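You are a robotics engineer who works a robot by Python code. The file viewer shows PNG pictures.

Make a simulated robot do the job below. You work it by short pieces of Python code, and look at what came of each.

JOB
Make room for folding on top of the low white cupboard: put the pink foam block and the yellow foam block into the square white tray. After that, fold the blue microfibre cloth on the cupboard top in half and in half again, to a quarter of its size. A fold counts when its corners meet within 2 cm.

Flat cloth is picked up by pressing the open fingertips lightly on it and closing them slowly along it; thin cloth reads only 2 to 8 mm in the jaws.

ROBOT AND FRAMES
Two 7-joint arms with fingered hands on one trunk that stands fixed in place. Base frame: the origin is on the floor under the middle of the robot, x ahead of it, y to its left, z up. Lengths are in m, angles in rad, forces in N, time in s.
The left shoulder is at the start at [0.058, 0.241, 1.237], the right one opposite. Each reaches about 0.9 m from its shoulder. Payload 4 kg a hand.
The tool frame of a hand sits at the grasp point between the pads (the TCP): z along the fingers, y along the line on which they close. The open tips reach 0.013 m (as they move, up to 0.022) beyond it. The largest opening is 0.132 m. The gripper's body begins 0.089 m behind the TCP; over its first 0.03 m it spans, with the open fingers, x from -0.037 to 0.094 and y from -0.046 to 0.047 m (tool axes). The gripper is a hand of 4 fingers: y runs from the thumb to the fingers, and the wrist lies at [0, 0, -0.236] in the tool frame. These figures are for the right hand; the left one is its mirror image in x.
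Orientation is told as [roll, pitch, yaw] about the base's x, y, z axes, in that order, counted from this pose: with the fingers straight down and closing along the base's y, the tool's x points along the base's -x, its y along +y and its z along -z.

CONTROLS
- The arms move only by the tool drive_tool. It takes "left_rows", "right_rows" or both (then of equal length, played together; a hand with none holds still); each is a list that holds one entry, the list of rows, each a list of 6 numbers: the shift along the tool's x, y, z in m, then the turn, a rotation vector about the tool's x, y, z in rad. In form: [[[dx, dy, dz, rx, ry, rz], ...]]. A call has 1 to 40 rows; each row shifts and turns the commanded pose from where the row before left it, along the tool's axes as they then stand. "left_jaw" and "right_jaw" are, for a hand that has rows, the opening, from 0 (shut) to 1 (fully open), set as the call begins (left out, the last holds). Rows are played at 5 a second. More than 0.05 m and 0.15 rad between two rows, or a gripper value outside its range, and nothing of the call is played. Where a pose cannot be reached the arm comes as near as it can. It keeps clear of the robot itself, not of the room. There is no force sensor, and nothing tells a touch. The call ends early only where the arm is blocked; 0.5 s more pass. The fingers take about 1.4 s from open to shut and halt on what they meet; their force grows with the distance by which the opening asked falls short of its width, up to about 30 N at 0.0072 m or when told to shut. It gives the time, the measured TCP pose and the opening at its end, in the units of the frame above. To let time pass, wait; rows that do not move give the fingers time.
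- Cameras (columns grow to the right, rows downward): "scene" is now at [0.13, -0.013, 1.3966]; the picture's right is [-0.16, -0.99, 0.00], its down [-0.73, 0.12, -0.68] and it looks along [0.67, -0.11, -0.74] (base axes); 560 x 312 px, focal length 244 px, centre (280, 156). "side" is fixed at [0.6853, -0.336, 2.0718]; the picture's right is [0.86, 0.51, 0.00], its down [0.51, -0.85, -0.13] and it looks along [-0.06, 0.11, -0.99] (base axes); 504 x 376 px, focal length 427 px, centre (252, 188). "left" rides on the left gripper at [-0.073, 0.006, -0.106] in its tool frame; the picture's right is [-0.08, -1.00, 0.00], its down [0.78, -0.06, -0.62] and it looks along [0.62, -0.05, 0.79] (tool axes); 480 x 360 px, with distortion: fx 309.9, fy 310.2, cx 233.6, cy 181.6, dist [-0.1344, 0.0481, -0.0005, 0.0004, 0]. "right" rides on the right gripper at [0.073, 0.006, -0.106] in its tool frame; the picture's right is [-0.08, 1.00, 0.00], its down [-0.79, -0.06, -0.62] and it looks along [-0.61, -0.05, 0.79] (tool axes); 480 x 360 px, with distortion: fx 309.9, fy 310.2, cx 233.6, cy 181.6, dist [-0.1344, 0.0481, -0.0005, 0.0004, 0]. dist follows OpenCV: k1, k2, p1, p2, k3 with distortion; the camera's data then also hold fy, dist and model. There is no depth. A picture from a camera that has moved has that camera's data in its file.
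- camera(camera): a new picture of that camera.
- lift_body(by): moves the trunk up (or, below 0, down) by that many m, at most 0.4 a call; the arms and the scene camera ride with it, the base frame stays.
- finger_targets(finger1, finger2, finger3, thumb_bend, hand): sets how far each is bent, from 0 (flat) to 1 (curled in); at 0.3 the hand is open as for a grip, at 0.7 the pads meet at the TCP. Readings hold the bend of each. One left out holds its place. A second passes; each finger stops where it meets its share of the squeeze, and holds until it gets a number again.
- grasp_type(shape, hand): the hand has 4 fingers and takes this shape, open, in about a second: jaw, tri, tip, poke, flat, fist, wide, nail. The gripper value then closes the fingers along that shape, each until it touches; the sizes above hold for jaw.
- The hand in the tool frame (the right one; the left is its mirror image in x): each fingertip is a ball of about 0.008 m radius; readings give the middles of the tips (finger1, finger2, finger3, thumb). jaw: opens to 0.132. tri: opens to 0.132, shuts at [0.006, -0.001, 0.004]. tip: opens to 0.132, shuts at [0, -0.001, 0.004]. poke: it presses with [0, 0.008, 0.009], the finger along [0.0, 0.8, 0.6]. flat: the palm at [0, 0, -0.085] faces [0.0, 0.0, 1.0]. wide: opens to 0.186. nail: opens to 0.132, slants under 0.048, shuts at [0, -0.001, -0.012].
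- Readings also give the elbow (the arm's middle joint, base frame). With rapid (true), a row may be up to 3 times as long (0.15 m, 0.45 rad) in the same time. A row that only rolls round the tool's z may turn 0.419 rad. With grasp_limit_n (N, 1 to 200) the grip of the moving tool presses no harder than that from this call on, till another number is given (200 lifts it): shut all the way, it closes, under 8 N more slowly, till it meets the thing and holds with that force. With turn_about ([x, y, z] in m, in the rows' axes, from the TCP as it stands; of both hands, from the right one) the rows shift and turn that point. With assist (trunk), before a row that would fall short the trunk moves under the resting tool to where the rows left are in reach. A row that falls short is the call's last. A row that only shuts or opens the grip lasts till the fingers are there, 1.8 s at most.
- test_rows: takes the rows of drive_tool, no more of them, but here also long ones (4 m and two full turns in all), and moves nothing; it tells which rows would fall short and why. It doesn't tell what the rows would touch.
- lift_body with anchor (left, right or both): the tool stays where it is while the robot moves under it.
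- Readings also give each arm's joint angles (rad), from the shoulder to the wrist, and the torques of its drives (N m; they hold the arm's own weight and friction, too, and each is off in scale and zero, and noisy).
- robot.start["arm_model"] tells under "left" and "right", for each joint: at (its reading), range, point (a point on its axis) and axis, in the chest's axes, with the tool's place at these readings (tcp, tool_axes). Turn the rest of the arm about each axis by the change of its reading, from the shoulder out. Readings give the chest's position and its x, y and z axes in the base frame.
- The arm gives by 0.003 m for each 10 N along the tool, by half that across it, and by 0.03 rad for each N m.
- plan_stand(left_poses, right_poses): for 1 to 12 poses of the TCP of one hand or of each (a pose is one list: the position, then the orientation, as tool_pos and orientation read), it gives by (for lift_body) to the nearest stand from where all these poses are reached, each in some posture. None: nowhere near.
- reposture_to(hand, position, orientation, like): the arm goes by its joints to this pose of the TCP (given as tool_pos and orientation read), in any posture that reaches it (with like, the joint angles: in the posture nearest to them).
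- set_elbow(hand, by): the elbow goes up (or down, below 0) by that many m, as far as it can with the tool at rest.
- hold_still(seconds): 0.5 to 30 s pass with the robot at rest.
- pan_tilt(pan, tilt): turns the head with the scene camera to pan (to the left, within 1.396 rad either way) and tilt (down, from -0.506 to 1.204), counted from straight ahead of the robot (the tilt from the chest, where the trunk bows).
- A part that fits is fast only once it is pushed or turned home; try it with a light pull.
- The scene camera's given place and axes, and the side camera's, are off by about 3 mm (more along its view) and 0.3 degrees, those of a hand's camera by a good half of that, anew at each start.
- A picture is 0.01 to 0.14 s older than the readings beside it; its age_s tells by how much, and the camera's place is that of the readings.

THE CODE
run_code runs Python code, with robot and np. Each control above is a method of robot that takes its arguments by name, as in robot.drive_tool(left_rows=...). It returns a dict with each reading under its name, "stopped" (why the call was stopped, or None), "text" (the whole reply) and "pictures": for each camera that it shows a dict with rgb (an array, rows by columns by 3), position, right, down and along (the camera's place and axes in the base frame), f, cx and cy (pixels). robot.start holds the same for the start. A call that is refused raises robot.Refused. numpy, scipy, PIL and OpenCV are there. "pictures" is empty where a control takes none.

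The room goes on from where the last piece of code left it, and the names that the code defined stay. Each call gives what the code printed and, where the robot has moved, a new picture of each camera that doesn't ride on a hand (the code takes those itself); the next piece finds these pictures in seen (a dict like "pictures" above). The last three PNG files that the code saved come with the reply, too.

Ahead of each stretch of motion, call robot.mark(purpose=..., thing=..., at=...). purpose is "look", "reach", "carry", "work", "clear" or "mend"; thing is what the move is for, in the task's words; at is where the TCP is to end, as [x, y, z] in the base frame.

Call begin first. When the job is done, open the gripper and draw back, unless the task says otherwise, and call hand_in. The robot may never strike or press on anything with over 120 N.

Request:
begin()

```text
The code runs in /workdir/runs/start0.
time: 0.0
left_tool_pos: [0.4957, 0.0075, 1.0814]
left_orientation: [-0.001, -0.001, 0.0]
left_finger_gap: 0.1316
left_shape: jaw
left_bend: [0.3, 0.3, 0.3, 0.3]
left_fingertips: [[-0.0235, 0.0737, 0.0054], [0.0, 0.0743, 0.0049], [0.0233, 0.0743, 0.0041], [0.0004, -0.076, 0.0046]]
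left_joint angles: [2.164, 0.19, 1.082, 1.607, 2.142, 1.236, -0.389]
left_joint torques: [14.84, 0.93, 4.86, -3.49, -0.15, -0.11, 0.29]
left_elbow: [0.3551, 0.2813, 1.4071]
right_tool_pos: [0.3756, -0.3756, 1.0726]
right_orientation: [0.0, 0.0, -0.002]
right_finger_gap: 0.1318
right_shape: jaw
right_bend: [0.3, 0.3, 0.3, 0.3]
right_fingertips: [[0.0222, 0.0739, 0.0054], [0.0001, 0.074, 0.0043], [-0.0226, 0.0739, 0.0052], [-0.0005, -0.0751, 0.0039]]
right_joint angles: [2.648, -0.264, -0.663, 2.208, -2.389, 0.792, 0.475]
right_joint torques: [10.93, 0.54, -5.2, -4.12, 0.05, 0.08, -0.1]
right_elbow: [0.2481, -0.1681, 1.5176]
trunk travel left (down, up): [-0.249, 0.102]
chest position: [0.038, -0.0001, 1.2381]
chest axes: [[0.9995, -0.0004, -0.0318], [0.0004, 1.0, 0.0], [0.0318, 0.0, 0.9995]]
head pan, tilt: [-0.164, 0.826]
at 0 s; pictures: scene, side
```

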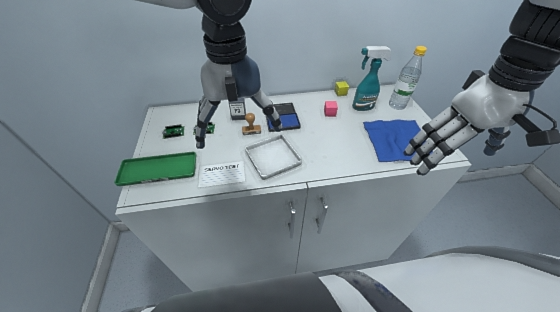

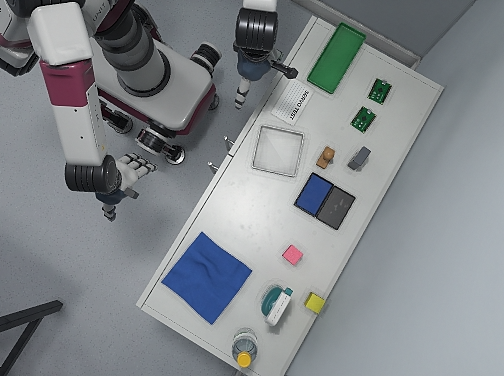

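```python
import cv2, json
from PIL import Image
print(robot.start.keys())
for k,v in robot.start.items():
    if k not in('pictures','text'): print(k,v)
P=robot.start['pictures']
for k,v in P.items():
    print(k,{a:b for a,b in v.items() if a!='rgb'})
def up(img,name,s=3,box=None):
    if box: img=img[box[1]:box[3],box[0]:box[2]]
    Image.fromarray(cv2.resize(img,None,fx=s,fy=s,interpolation=cv2.INTER_CUBIC)).save(name)
up(P['scene']['rgb'],'scene.png')
up(P['side']['rgb'],'side.png')
```

```text
dict_keys(['stopped', 'text', 'time', 'left_tool_pos', 'left_orientation', 'left_finger_gap', 'left_shape', 'left_bend', 'left_fingertips', 'left_joint angles', 'left_joint torques', 'left_elbow', 'right_tool_pos', 'right_orientation', 'right_finger_gap', 'right_shape', 'right_bend', 'right_fingertips', 'right_joint angles', 'right_joint torques', 'right_elbow', 'trunk travel left (down, up)', 'chest position', 'chest axes', 'head pan, tilt', 'pictures', 'arm_model'])
stopped None
time 0.0
left_tool_pos [0.4957, 0.0075, 1.0814]
left_orientation [-0.001, -0.001, 0.0]
left_finger_gap 0.1316
left_shape jaw
left_bend [0.3, 0.3, 0.3, 0.3]
left_fingertips [[-0.0235, 0.0737, 0.0054], [0.0, 0.0743, 0.0049], [0.0233, 0.0743, 0.0041], [0.0004, -0.076, 0.0046]]
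left_joint angles [2.164, 0.19, 1.082, 1.607, 2.142, 1.236, -0.389]
left_joint torques [14.84, 0.93, 4.86, -3.49, -0.15, -0.11, 0.29]
left_elbow [0.3551, 0.2813, 1.4071]
right_tool_pos [0.3756, -0.3756, 1.0726]
right_orientation [0.0, 0.0, -0.002]
right_finger_gap 0.1318
right_shape jaw
right_bend [0.3, 0.3, 0.3, 0.3]
right_fingertips [[0.0222, 0.0739, 0.0054], [0.0001, 0.074, 0.0043], [-0.0226, 0.0739, 0.0052], [-0.0005, -0.0751, 0.0039]]
right_joint angles [2.648, -0.264, -0.663, 2.208, -2.389, 0.792, 0.475]
right_joint torques [10.93, 0.54, -5.2, -4.12, 0.05, 0.08, -0.1]
right_elbow [0.2481, -0.1681, 1.5176]
trunk travel left (down, up) [-0.249, 0.102]
chest position [0.038, -0.0001, 1.2381]
chest axes [[0.9995, -0.0004, -0.0318], [0.0004, 1.0, 0.0], [0.0318, 0.0, 0.9995]]
head pan, tilt [-0.164, 0.826]
arm_model {'left': {'at': [2.16368, 0.18972, 1.08176, 1.6078, 2.141, 1.23587, -0.39008], 'range': [[-1.15192, 2.96706], [-0.40143, 2.56563], [-2.56563, 2.56563], [0.03491, 2.51327], [-2.86234, 2.86234], [-2.00713, 2.00713], [-3.00197, 3.00197]], 'point': [[0.02, 0.1702, 0.0], [0.02, 0.2412, 0.0], [0.1039, 0.2606, 0.0565], [0.3117, 0.2796, 0.1793], [0.3745, 0.1958, 0.1635], [0.4542, 0.0077, 0.0953], [0.456, 0.0077, 0.0403]], 'axis': [[0.0, -1.0, 0.0], [-0.5587, 0.0, 0.8294], [-0.8145, -0.1887, -0.5487], [0.4197, 0.4614, -0.7816], [-0.3702, 0.8733, 0.3167], [0.9242, 0.3808, 0.0304], [-0.0328, 0.0, 0.9995]], 'slides': [False, False, False, False, False, False, False], 'tcp': [0.462, 0.0077, -0.1409], 'tool_axes': [[-0.9995, -0.0006, -0.0328], [-0.0006, 1.0, 0.0], [0.0328, 0.0, -0.9995]]}, 'right': {'at': [2.64766, -0.26424, -0.66305, 2.20749, -2.38883, 0.79151, 0.4756], 'range': [[-1.15192, 2.96706], [-0.40143, 2.56563], [-2.56563, 2.56563], [0.03491, 2.51327], [-2.86234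, 2.86234], [-2.00713, 2.00713], [-3.00197, 3.00197]], 'point': [[0.02, -0.1702, 0.0], [0.02, -0.2412, 0.0], [0.0671, -0.2143, 0.0875], [0.2005, -0.1696, 0.2846], [0.2608, -0.2382, 0.2311], [0.3356, -0.3745, 0.082], [0.3374, -0.3745, 0.0271]], 'axis': [[0.0, -1.0, 0.0], [0.8805, 0.0, -0.4741], [0.4576, 0.2612, 0.8499], [0.4443, 0.7608, -0.473], [0.3473, -0.633, -0.6919], [0.8889, 0.4573, 0.0277], [0.0314, -0.0004, -0.9995]], 'slides': [False, False, False, False, False, False, False], 'tcp': [0.343, -0.3746, -0.1542], 'tool_axes': [[-0.9995, 0.0006, -0.0314], [0.0006, 1.0, -0.0004], [0.0314, -0.0004, -0.9995]]}}
scene {'position': array([ 0.13  , -0.013 ,  1.3966]), 'right': array([-0.1636, -0.9865,  0.    ]), 'down': array([-0.7253,  0.1203, -0.6779]), 'along': array([ 0.6687, -0.1109, -0.7352]), 'f': 243.8, 'cx': 280.0, 'cy': 156.0, 'age_s': 0.099}
right {'position': array([ 0.3027, -0.3695,  1.179 ]), 'right': array([0.0781, 0.9969, 0.    ]), 'down': array([ 0.7854, -0.0616,  0.6159]), 'along': array([ 0.614 , -0.0481, -0.7879]), 'f': 309.9, 'cx': 233.6, 'cy': 181.6, 'fy': 310.2, 'dist': array([-0.1344,  0.0481, -0.0005,  0.0004,  0.    ]), 'model': 'radial', 'age_s': 0.111}
left {'position': array([0.568 , 0.0121, 1.1872]), 'right': array([ 7.78e-02, -9.97e-01, -9.00e-04]), 'down': array([-0.7854, -0.0618,  0.6158]), 'along': array([-0.6141, -0.0472, -0.7879]), 'f': 309.9, 'cx': 233.6, 'cy': 181.6, 'fy': 310.2, 'dist': array([-0.1344,  0.0481, -0.0005,  0.0004,  0.    ]), 'model': 'radial', 'age_s': 0.11}
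side {'position': array([ 0.6853, -0.336 ,  2.0718]), 'right': array([0.8595, 0.5112, 0.    ]), 'down': array([ 0.5071, -0.8526, -0.1265]), 'along': array([-0.0647,  0.1087, -0.992 ]), 'f': 427.3, 'cx': 252.0, 'cy': 188.0, 'age_s': 0.12}
at 0 s; pictures: scene.png, side.png
```

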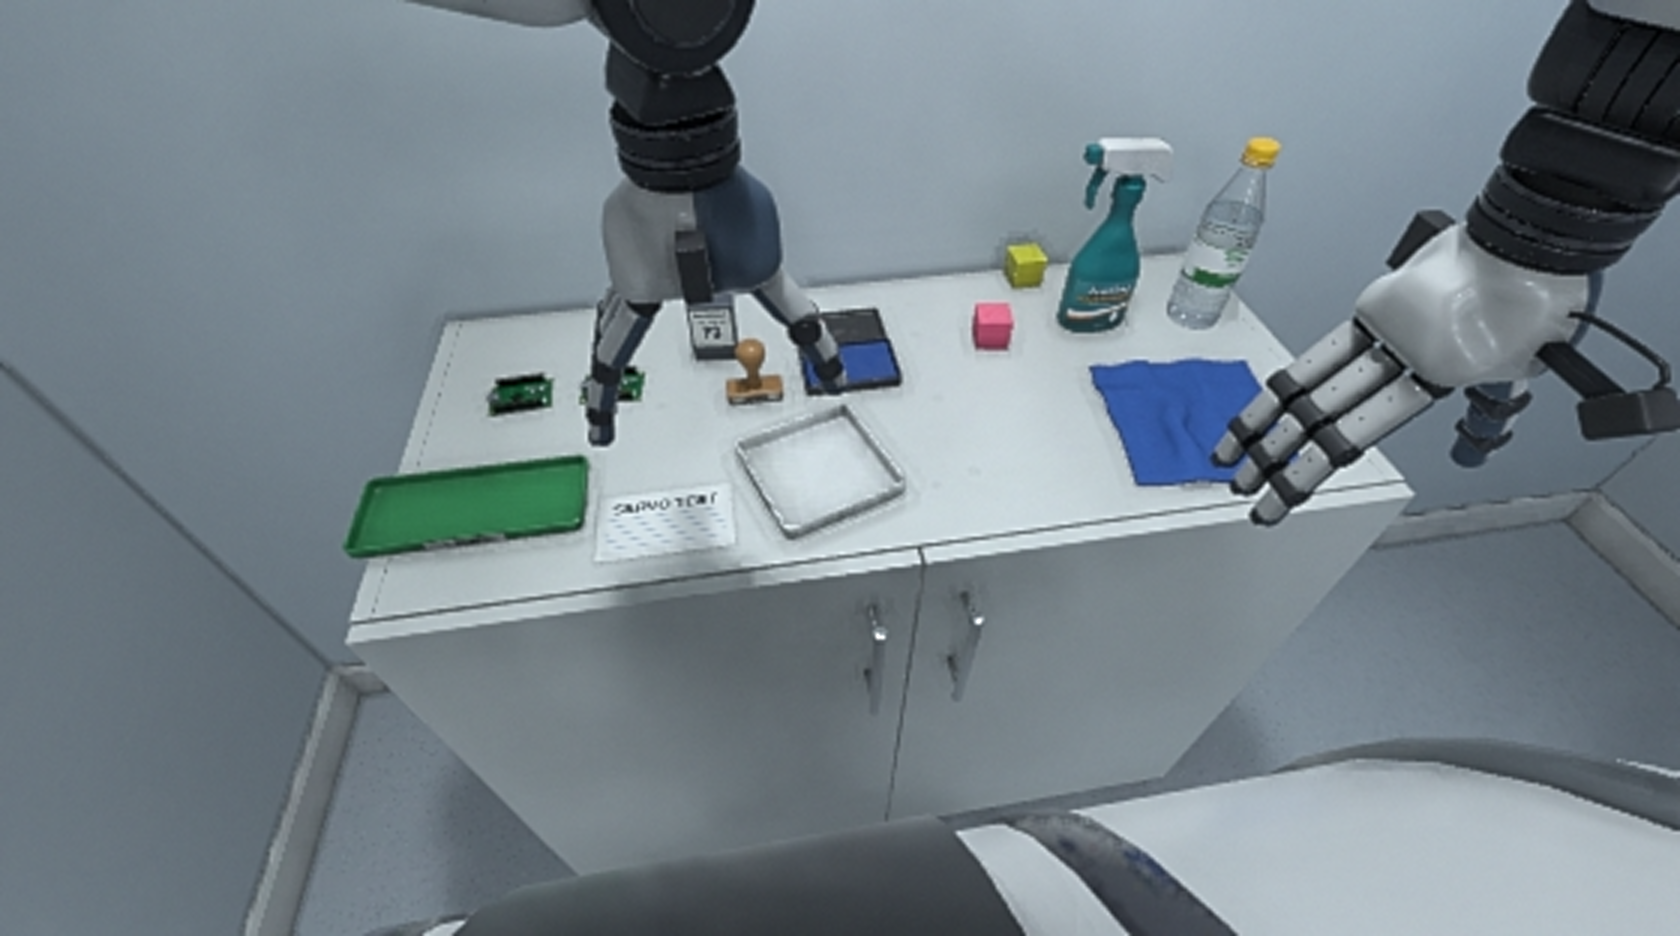

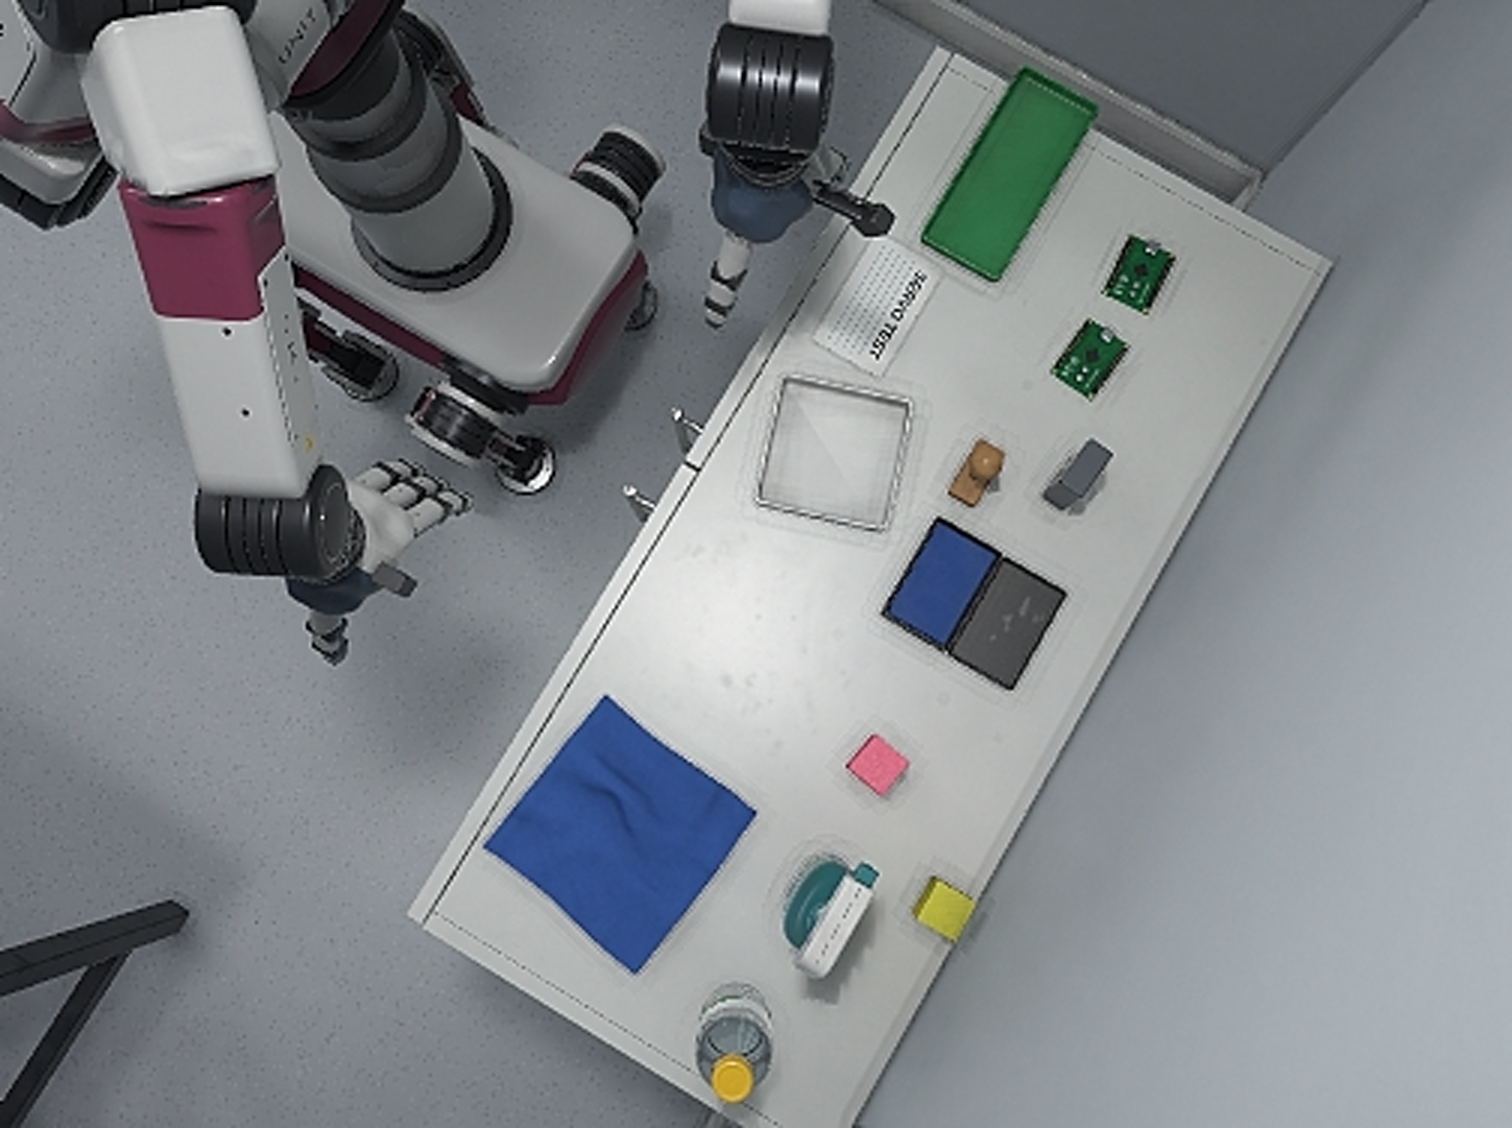

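```python
def ray(c,u,v):
    if 'dist' in c:
        K=np.array([[c['f'],0,c['cx']],[0,c['fy'],c['cy']],[0,0,1]])
        x,y=cv2.undistortPoints(np.array([[[u,v]]],float),K,np.array(c['dist']))[0,0]
    else:
        x=(u-c['cx'])/c['f']; y=(v-c['cy'])/c['f']
    d=np.array(c['along'])+x*np.array(c['right'])+y*np.array(c['down'])
    return np.array(c['position']),d/np.linalg.norm(d)
def onz(c,u,v,z):
    o,d=ray(c,u,v); return o+d*(z-o[2])/d[2]
def proj(c,p):
    q=np.array(p,float)-np.array(c['position'])
    x=q@c['right'];y=q@c['down'];z=q@c['along']
    x=x/z;y=y/z
    if 'dist' in c:
        k1,k2,p1,p2,k3=c['dist'];r2=x*x+y*y
        s=1+k1*r2+k2*r2*r2+k3*r2**3
        x,y=x*s+2*p1*x*y+p2*(r2+2*x*x),y*s+p1*(r2+2*y*y)+2*p2*x*y
        return np.array([c['cx']+c['f']*x,c['cy']+c['fy']*y])
    return np.array([c['cx']+c['f']*x,c['cy']+c['f']*y])
def tri(*obs):
    A=np.zeros((3,3));b=np.zeros(3);R=[]
    for c,u,v in obs:
        o,d=ray(c,u,v);M=np.eye(3)-np.outer(d,d);A+=M;b+=M@o;R.append((o,M))
    p=np.linalg.solve(A,b)
    return p.round(4),[round(float(np.linalg.norm(M@(p-o))),4) for o,M in R]
def cam(name,n=1):
    ims=[]
    for i in range(n):
        c=robot.camera(camera=name)['pictures'][name]; ims.append(c['rgb'].astype(float))
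    c=dict(c); c['rgb']=np.mean(ims,0).round().astype(np.uint8); return c
def zoom(c,box,name,s=8,step=10,pts=None):
    img=c['rgb'][box[1]:box[3],box[0]:box[2]]
    im=cv2.resize(img,None,fx=s,fy=s,interpolation=cv2.INTER_CUBIC).copy()
    for u in range((box[0]//step+1)*step,box[2],step):
        x=int((u-box[0]+0.5)*s); cv2.line(im,(x,0),(x,10),(255,255,0),1); cv2.putText(im,str(u),(x-12,22),0,0.4,(255,0,0),1)
    for v in range((box[1]//step+1)*step,box[3],step):
        y=int((v-box[1]+0.5)*s); cv2.line(im,(0,y),(10,y),(255,255,0),1); cv2.putText(im,str(v),(12,y+4),0,0.4,(255,0,0),1)
    if pts is not None:
        for p in pts:
            u,v=proj(c,p) if len(p)==3 else p
            cv2.drawMarker(im,(int((u-box[0]+.5)*s),int((v-box[1]+.5)*s)),(255,0,0),cv2.MARKER_CROSS,10,1)
    Image.fromarray(im).save(name)
S0=cam('scene',6); D0=cam('side',6)
print(S0['position'],D0['position'])
zoom(S0,(300,35,480,180),'a.png',8)
zoom(D0,(130,220,340,376),'b.png',7)
zoom(S0,(230,95,330,195),'c.png',10)
```

```text
[ 0.13   -0.013   1.3966] [ 0.6853 -0.336   2.0718]
at 0 s; pictures: a.png, b.png, c.png
```

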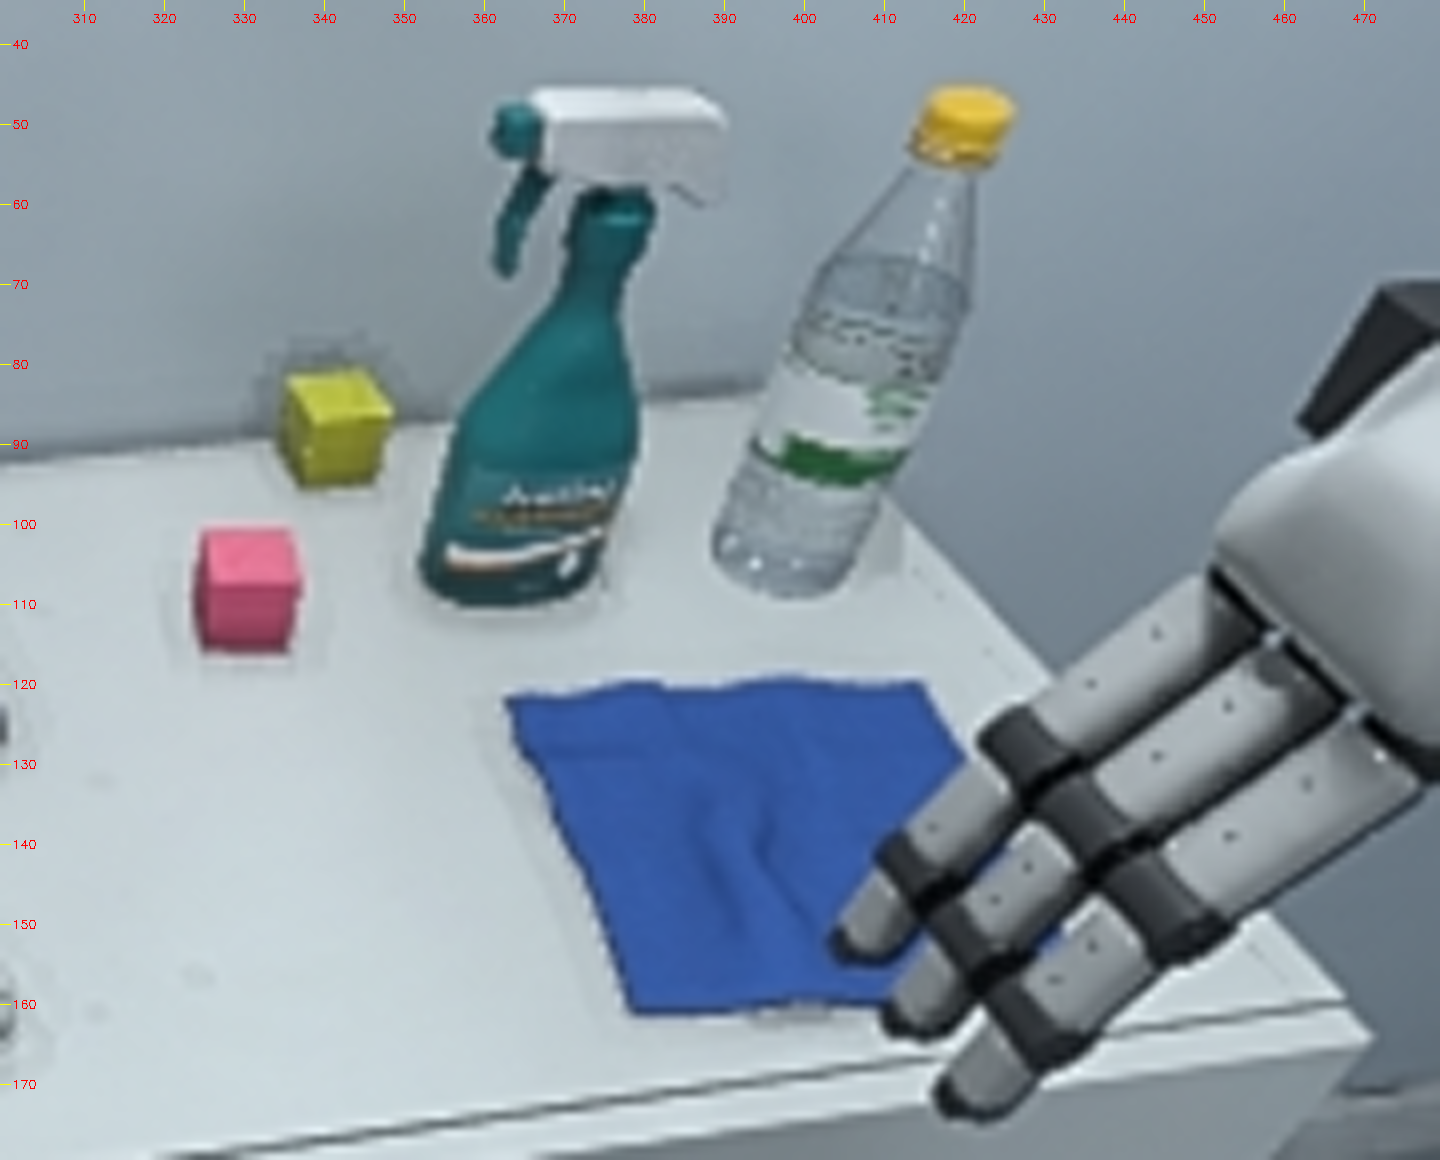

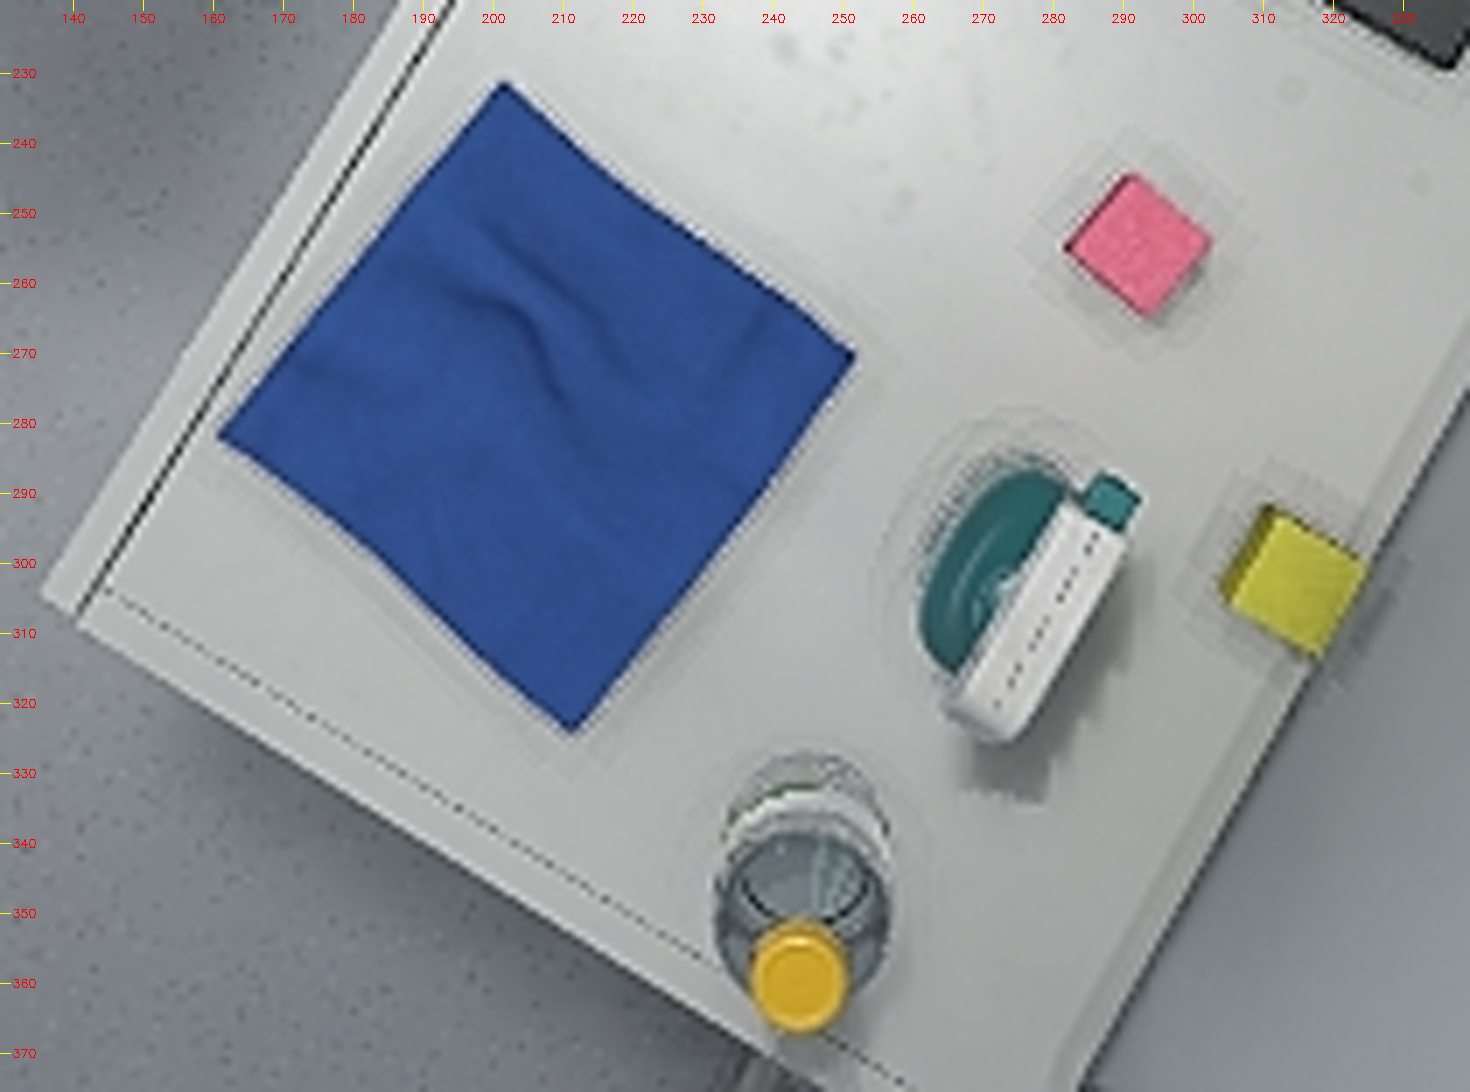

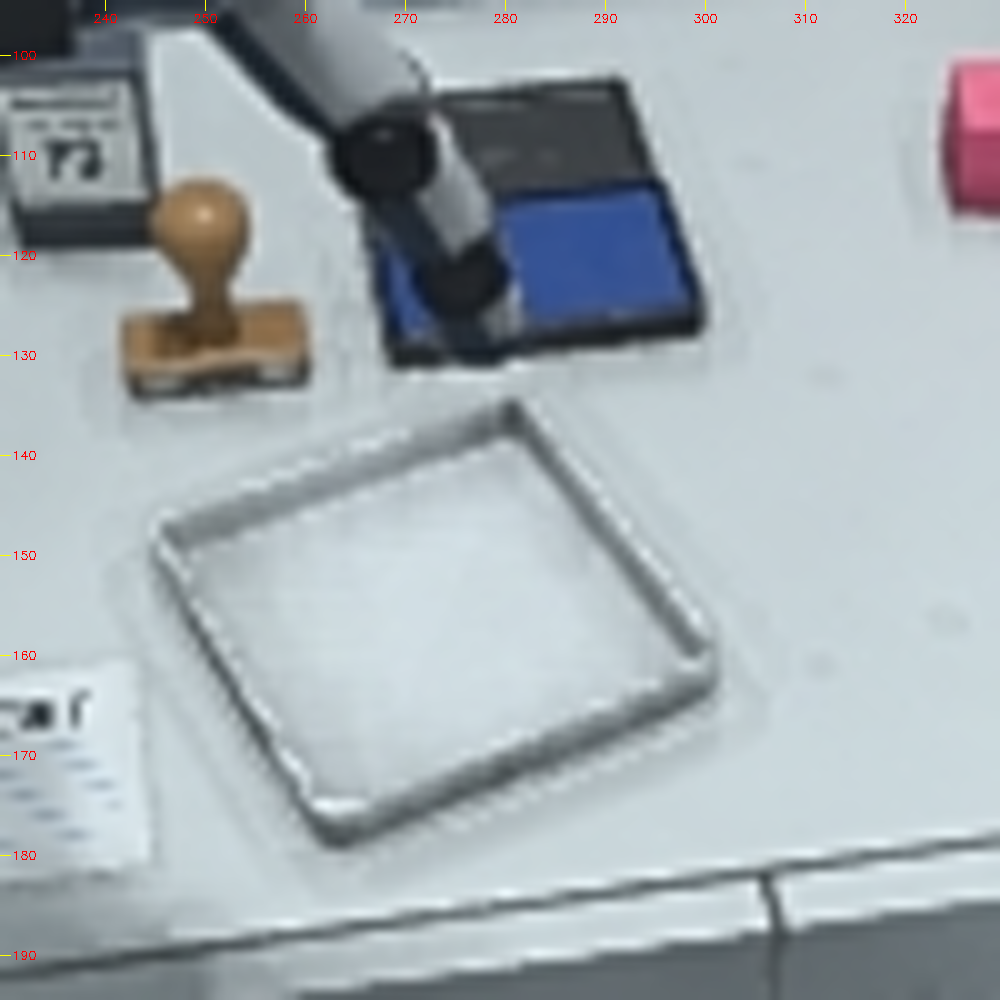

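```python
def A(x,y): return (S0,300+x/8-.5,35+y/8-.5)
def B(x,y): return (D0,130+x/7-.5,220+y/7-.5)
def C(x,y): return (S0,230+x/10-.5,95+y/10-.5)
for off in (0,0.5):
  def T(a,b): return tri((a[0],a[1]+off,a[2]+off),(b[0],b[1]+off,b[2]+off))
  print('off',off)
  print('cloth NL',T(A(630,1014),B(503,79)))
  print('cloth FL',T(A(505,697),B(857,356)))
  print('cloth FR',T(A(921,681),B(572,737)))
  print('cup corner',T(A(1374,1034),B(40,597)))
  print('cup corner2',T(A(1345,997),B(78,617)))
  print('pink top NL',T(A(203,584),B(1133,172)),'NR',T(A(303,582),B(1068,247)),'FR',T(A(292,527),B(1147,320)),'FL',T(A(201,529),B(1214,242)))
  print('yel top NL',T(A(305,417),B(1283,509)),'NR',T(A(395,412),B(1231,603)),'FR',T(A(366,369),B(1316,660)),'FL',T(A(282,373),B(1368,567)))
  print('cap',T(A(970,103),B(799,985)))
  print('spray nozzle',T(A(515,115),B(1112,503)), 'back',T(A(705,100),B(985,725)))
zoom(D0,(220,100,380,240),'b.png',8)
zoom(D0,(280,0,460,160),'c.png',7)
zoom(S0,(100,80,260,230),'a.png',7)
```

```text
off 0
cloth NL (array([ 0.5479, -0.3779,  0.8606]), [0.0037, 0.0037])
cloth FL (array([ 0.7256, -0.4004,  0.8632]), [0.0022, 0.0022])
cloth FR (array([ 0.7057, -0.5825,  0.8635]), [0.0034, 0.0034])
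cup corner (array([ 0.4975, -0.6459,  0.8561]), [0.0038, 0.0038])
cup corner2 (array([ 0.5144, -0.6446,  0.8583]), [0.0032, 0.0032])
pink top NL (array([ 0.7816, -0.2809,  0.8952]), [0.0043, 0.0043]) NR (array([ 0.7735, -0.3205,  0.8978]), [0.0025, 0.0025]) FR (array([ 0.8139, -0.329 ,  0.8973]), [0.0025, 0.0025]) FL (array([ 0.8214, -0.2899,  0.8955]), [0.0024, 0.0024])
yel top NL (array([ 0.8947, -0.363 ,  0.8995]), [0.0038, 0.0038]) NR (array([ 0.8944, -0.4054,  0.8985]), [0.0019, 0.0019]) FR (array([ 0.9333, -0.4062,  0.8984]), [0.003, 0.003]) FL (array([ 0.9335, -0.3648,  0.8998]), [0.0042, 0.0042])
cap (array([ 0.805 , -0.5688,  1.0703]), [0.0029, 0.0029])
spray nozzle (array([ 0.8146, -0.3862,  1.0744]), [0.0029, 0.0029]) back (array([ 0.8159, -0.4661,  1.0737]), [0.0051, 0.0051])
off 0.5
cloth NL (array([ 0.5488, -0.3795,  0.8575]), [0.0025, 0.0025])
cloth FL (array([ 0.7269, -0.4021,  0.8601]), [0.0009, 0.0009])
cloth FR (array([ 0.7067, -0.5847,  0.8605]), [0.0021, 0.0021])
cup corner (array([ 0.498 , -0.648 ,  0.8534]), [0.0026, 0.0026])
cup corner2 (array([ 0.515 , -0.6467,  0.8556]), [0.0019, 0.0019])
pink top NL (array([ 0.7832, -0.2824,  0.8921]), [0.003, 0.003]) NR (array([ 0.775 , -0.3221,  0.8948]), [0.0013, 0.0013]) FR (array([ 0.8155, -0.3306,  0.8943]), [0.0012, 0.0012]) FL (array([ 0.8231, -0.2914,  0.8925]), [0.0011, 0.0011])
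yel top NL (array([ 0.8965, -0.3647,  0.8964]), [0.0024, 0.0024]) NR (array([ 0.8961, -0.4072,  0.8955]), [0.0005, 0.0005]) FR (array([ 0.9351, -0.4081,  0.8953]), [0.0016, 0.0016]) FL (array([ 0.9354, -0.3666,  0.8967]), [0.0029, 0.0029])
cap (array([ 0.806 , -0.5706,  1.0683]), [0.0017, 0.0017])
spray nozzle (array([ 0.8158, -0.3876,  1.0724]), [0.0018, 0.0018]) back (array([ 0.8171, -0.4678,  1.0717]), [0.0039, 0.0039])
at 0 s; pictures: b.png, c.png, a.png
```

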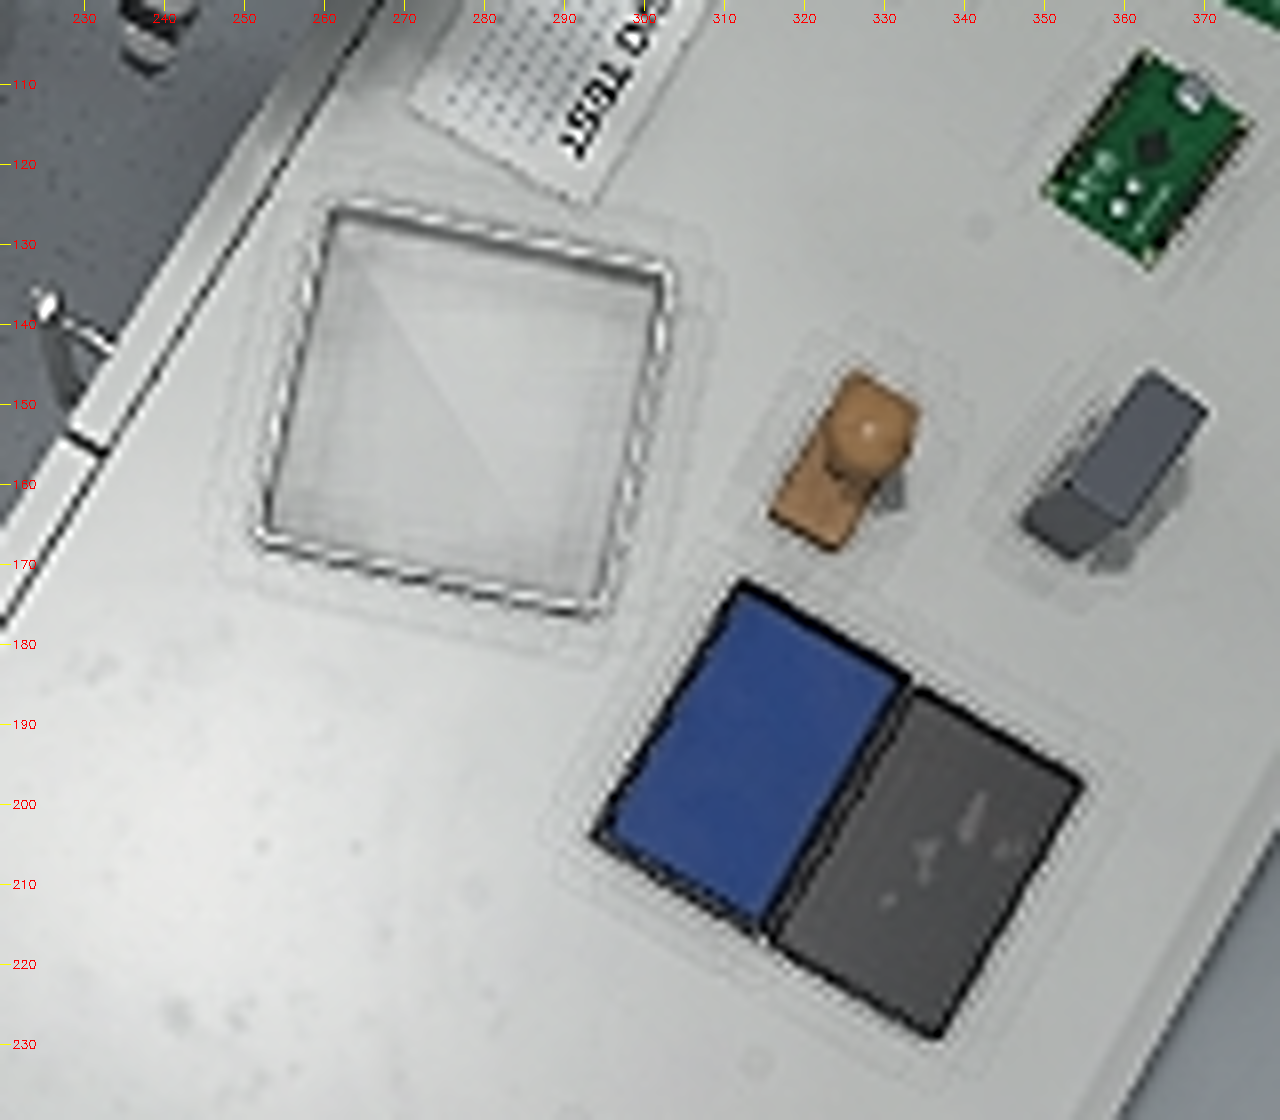

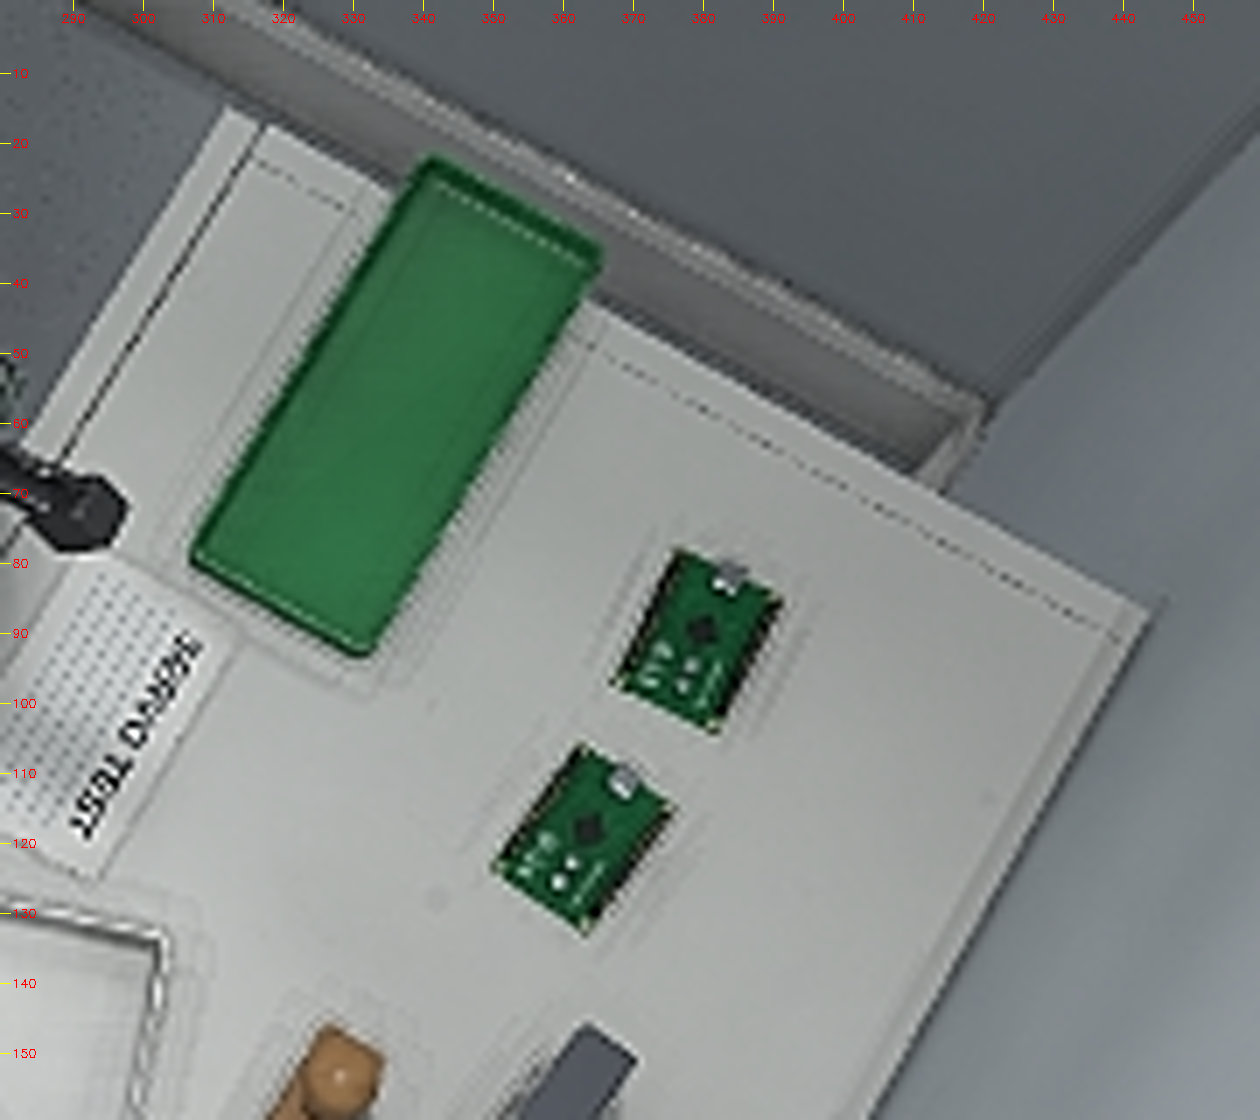

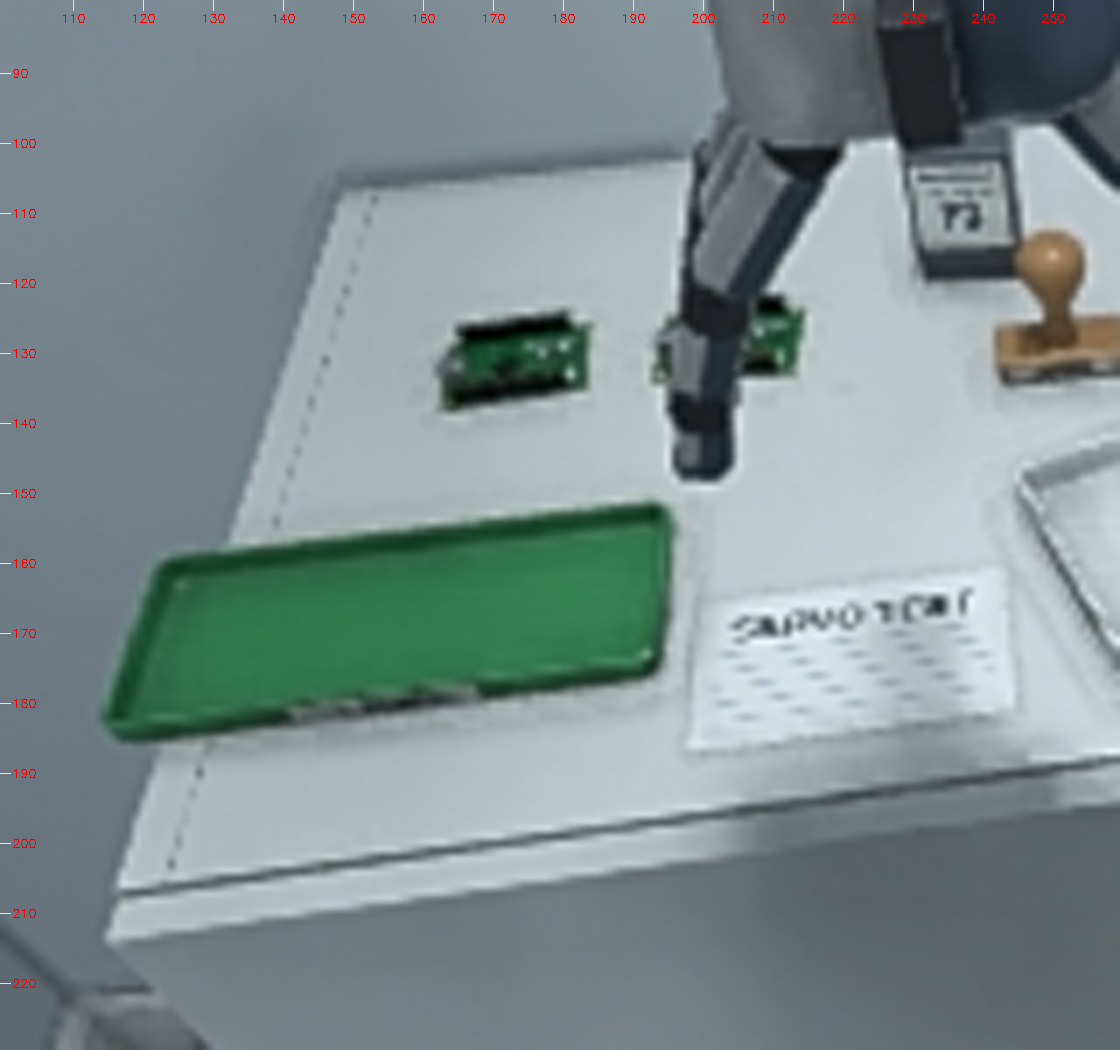

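```python
# use edge-based pixel coordinates (index+0.5) for the fixed cameras
def Z(c,box,s): return lambda x,y:(c,box[0]+x/s,box[1]+y/s)
A=Z(S0,(300,35),8);B=Z(D0,(130,220),7);C=Z(S0,(230,95),10);B2=Z(D0,(220,100),8);B3=Z(D0,(280,0),7);A2=Z(S0,(100,80),7)
print('tray NL',tri(C(322,812),B2(330,205)),'FL',tri(C(158,533),B2(668,268)),'FR',tri(C(513,392),B2(600,608)),'NR',tri(C(710,662),B2(258,540)))
print('door gap',tri(C(765,875),B2(107,455)), tri(C(782,935),B2(68,432)))
print('cup NL',tri(A2(105,940),B3(228,106)),'FL',tri(A2(339,190),B3(1152,614)))
print('paper',tri(A2(1003,566),B2(588,205)),tri(A2(1016,710),B2(405,105)))
print('inkpad',tri(C(705,310),B2(590,835)),tri(C(625,78),B2(938,1041)))
print('stamp',tri(C(201,222),B2(868,432)))
zt=0.855
for p in [B(1470,385),B(1080,1090),B2(1280,830),B2(1120,1118),B3(1152,614)]: print('back',onz(*p,zt).round(4))
print('cloth NR',onz(*B(215,435),0.858))
print('spray body',[onz(*B(*p),0.90).round(3) for p in [(1030,455),(960,500),(918,600),(950,672),(1070,485)]])
L0=cam('left',2);R0=cam('right',2)
up(L0['rgb'],'a.png',2);up(R0['rgb'],'b.png',3)
```

```text
tray NL (array([ 0.5382, -0.0339,  0.875 ]), [0.0019, 0.0019]) FL (array([0.6534, 0.0054, 0.8743]), [0.0011, 0.0011]) FR (array([ 0.6948, -0.1121,  0.876 ]), [0.0013, 0.0013]) NR (array([ 0.5783, -0.151 ,  0.8695]), [0.0024, 0.0024])
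door gap (array([ 0.5133, -0.1512,  0.8541]), [0.0008, 0.0008]) (array([ 0.4959, -0.1513,  0.8504]), [0.0001, 0.0001])
cup NL (array([0.4946, 0.341 , 0.8574]), [0.0018, 0.0018]) FL (array([0.9424, 0.3447, 0.857 ]), [0.0, 0.0])
paper (array([0.6165, 0.0158, 0.8601]), [0.0001, 0.0001]) (array([0.5403, 0.0149, 0.8598]), [0.0005, 0.0005])
inkpad (array([ 0.7324, -0.183 ,  0.8685]), [0.001, 0.001]) (array([ 0.874 , -0.1836,  0.8629]), [0.0, 0.0])
stamp (array([ 0.7428, -0.0205,  0.9183]), [0.0006, 0.0006])
back [ 0.943  -0.2877  0.855 ]
back [ 0.9443 -0.5999  0.855 ]
back [ 0.9435 -0.0547  0.855 ]
back [ 0.9437 -0.1734  0.855 ]
back [0.9428 0.3458 0.855 ]
cloth NR [ 0.52273272 -0.56017051  0.858     ]
spray body [array([ 0.801, -0.399,  0.9  ]), array([ 0.787, -0.427,  0.9  ]), array([ 0.792, -0.468,  0.9  ]), array([ 0.816, -0.484,  0.9  ]), array([ 0.82 , -0.401,  0.9  ])]
at 0 s; pictures: a.png, b.png
```

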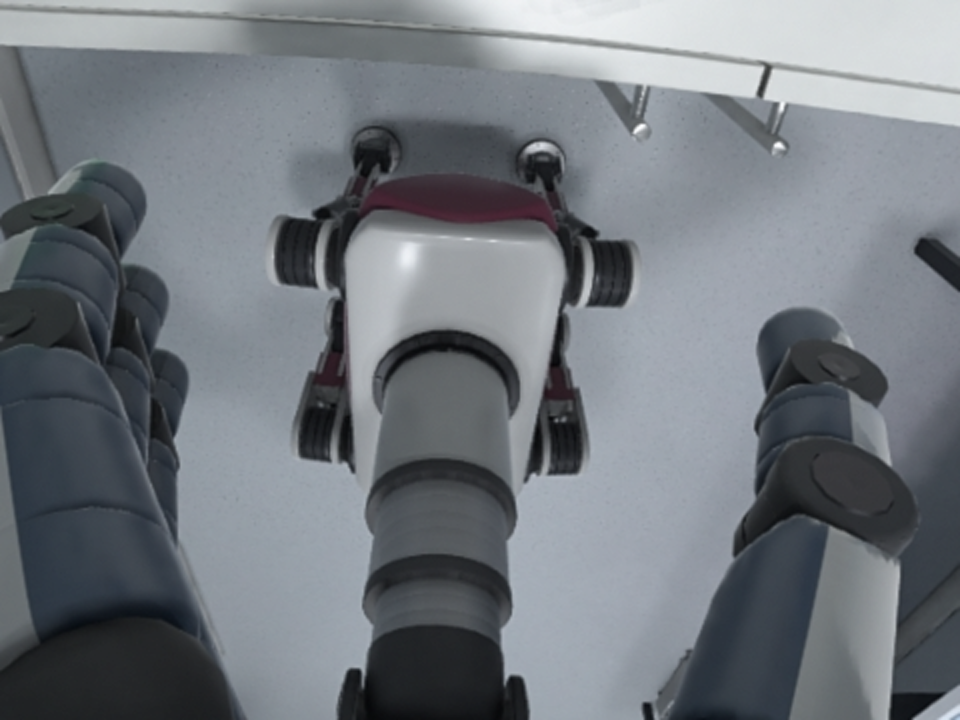

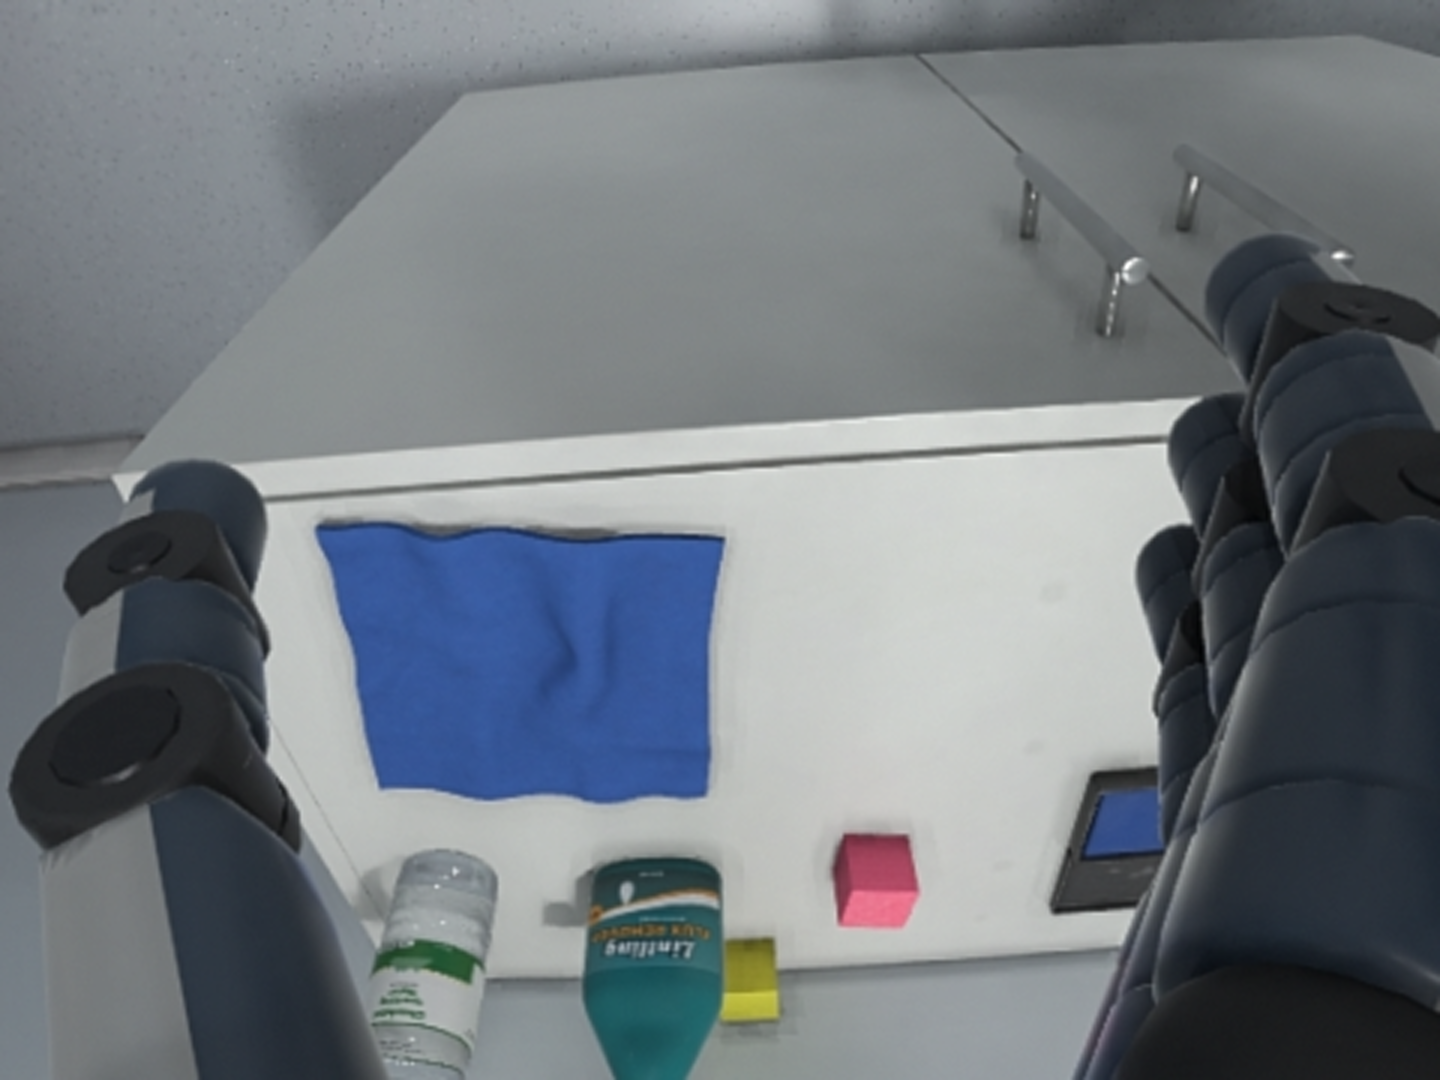

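```python
from scipy.spatial.transform import Rotation as Rot, Slerp
R_0=np.diag([-1.,1,-1])
def Rof(rpy): return Rot.from_euler('xyz',rpy).as_matrix()@R_0
def rpyof(R): return Rot.from_matrix(R@R_0.T).as_euler('xyz')
d2r=np.pi/180
print(Rof([0,-0.3,0]).round(2), Rof([-0.3,0,0]).round(2))
r=robot.plan_stand(right_poses=[[0.799,-0.306,0.88,0,0,-0.2]]);print({k:v for k,v in r.items() if k!='pictures'})
for nm,p in (('pink',[0.799,-0.306,0.878]),('yel',[0.916,-0.387,0.88])):
  for pit in (0,-10,-20,-30,-45,-60):
    out=[]
    for rol in (0,-20,-40):
        r=robot.plan_stand(right_poses=[p+[rol*d2r,pit*d2r,0]]); out.append(r.get('by'))
    print(nm,pit,out)
```

```text
[[-0.96  0.    0.3 ]
 [ 0.    1.    0.  ]
 [-0.3   0.   -0.96]] [[-1.    0.    0.  ]
 [ 0.    0.96 -0.3 ]
 [ 0.   -0.3  -0.96]]
{'stopped': None, 'text': 'by: None', 'by': None}
pink 0 [None, -0.2, -0.2]
pink -10 [-0.2, -0.2, -0.2]
pink -20 [-0.2, -0.2, -0.2]
pink -30 [-0.2, -0.2, -0.2]
pink -45 [-0.2, -0.2, -0.2]
pink -60 [-0.1, -0.1, None]
yel 0 [None, None, None]
yel -10 [None, None, None]
yel -20 [None, None, None]
yel -30 [None, None, None]
yel -45 [-0.2, -0.2, -0.2]
yel -60 [-0.2, -0.2, -0.2]
at 0 s; pictures: scene, side
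```

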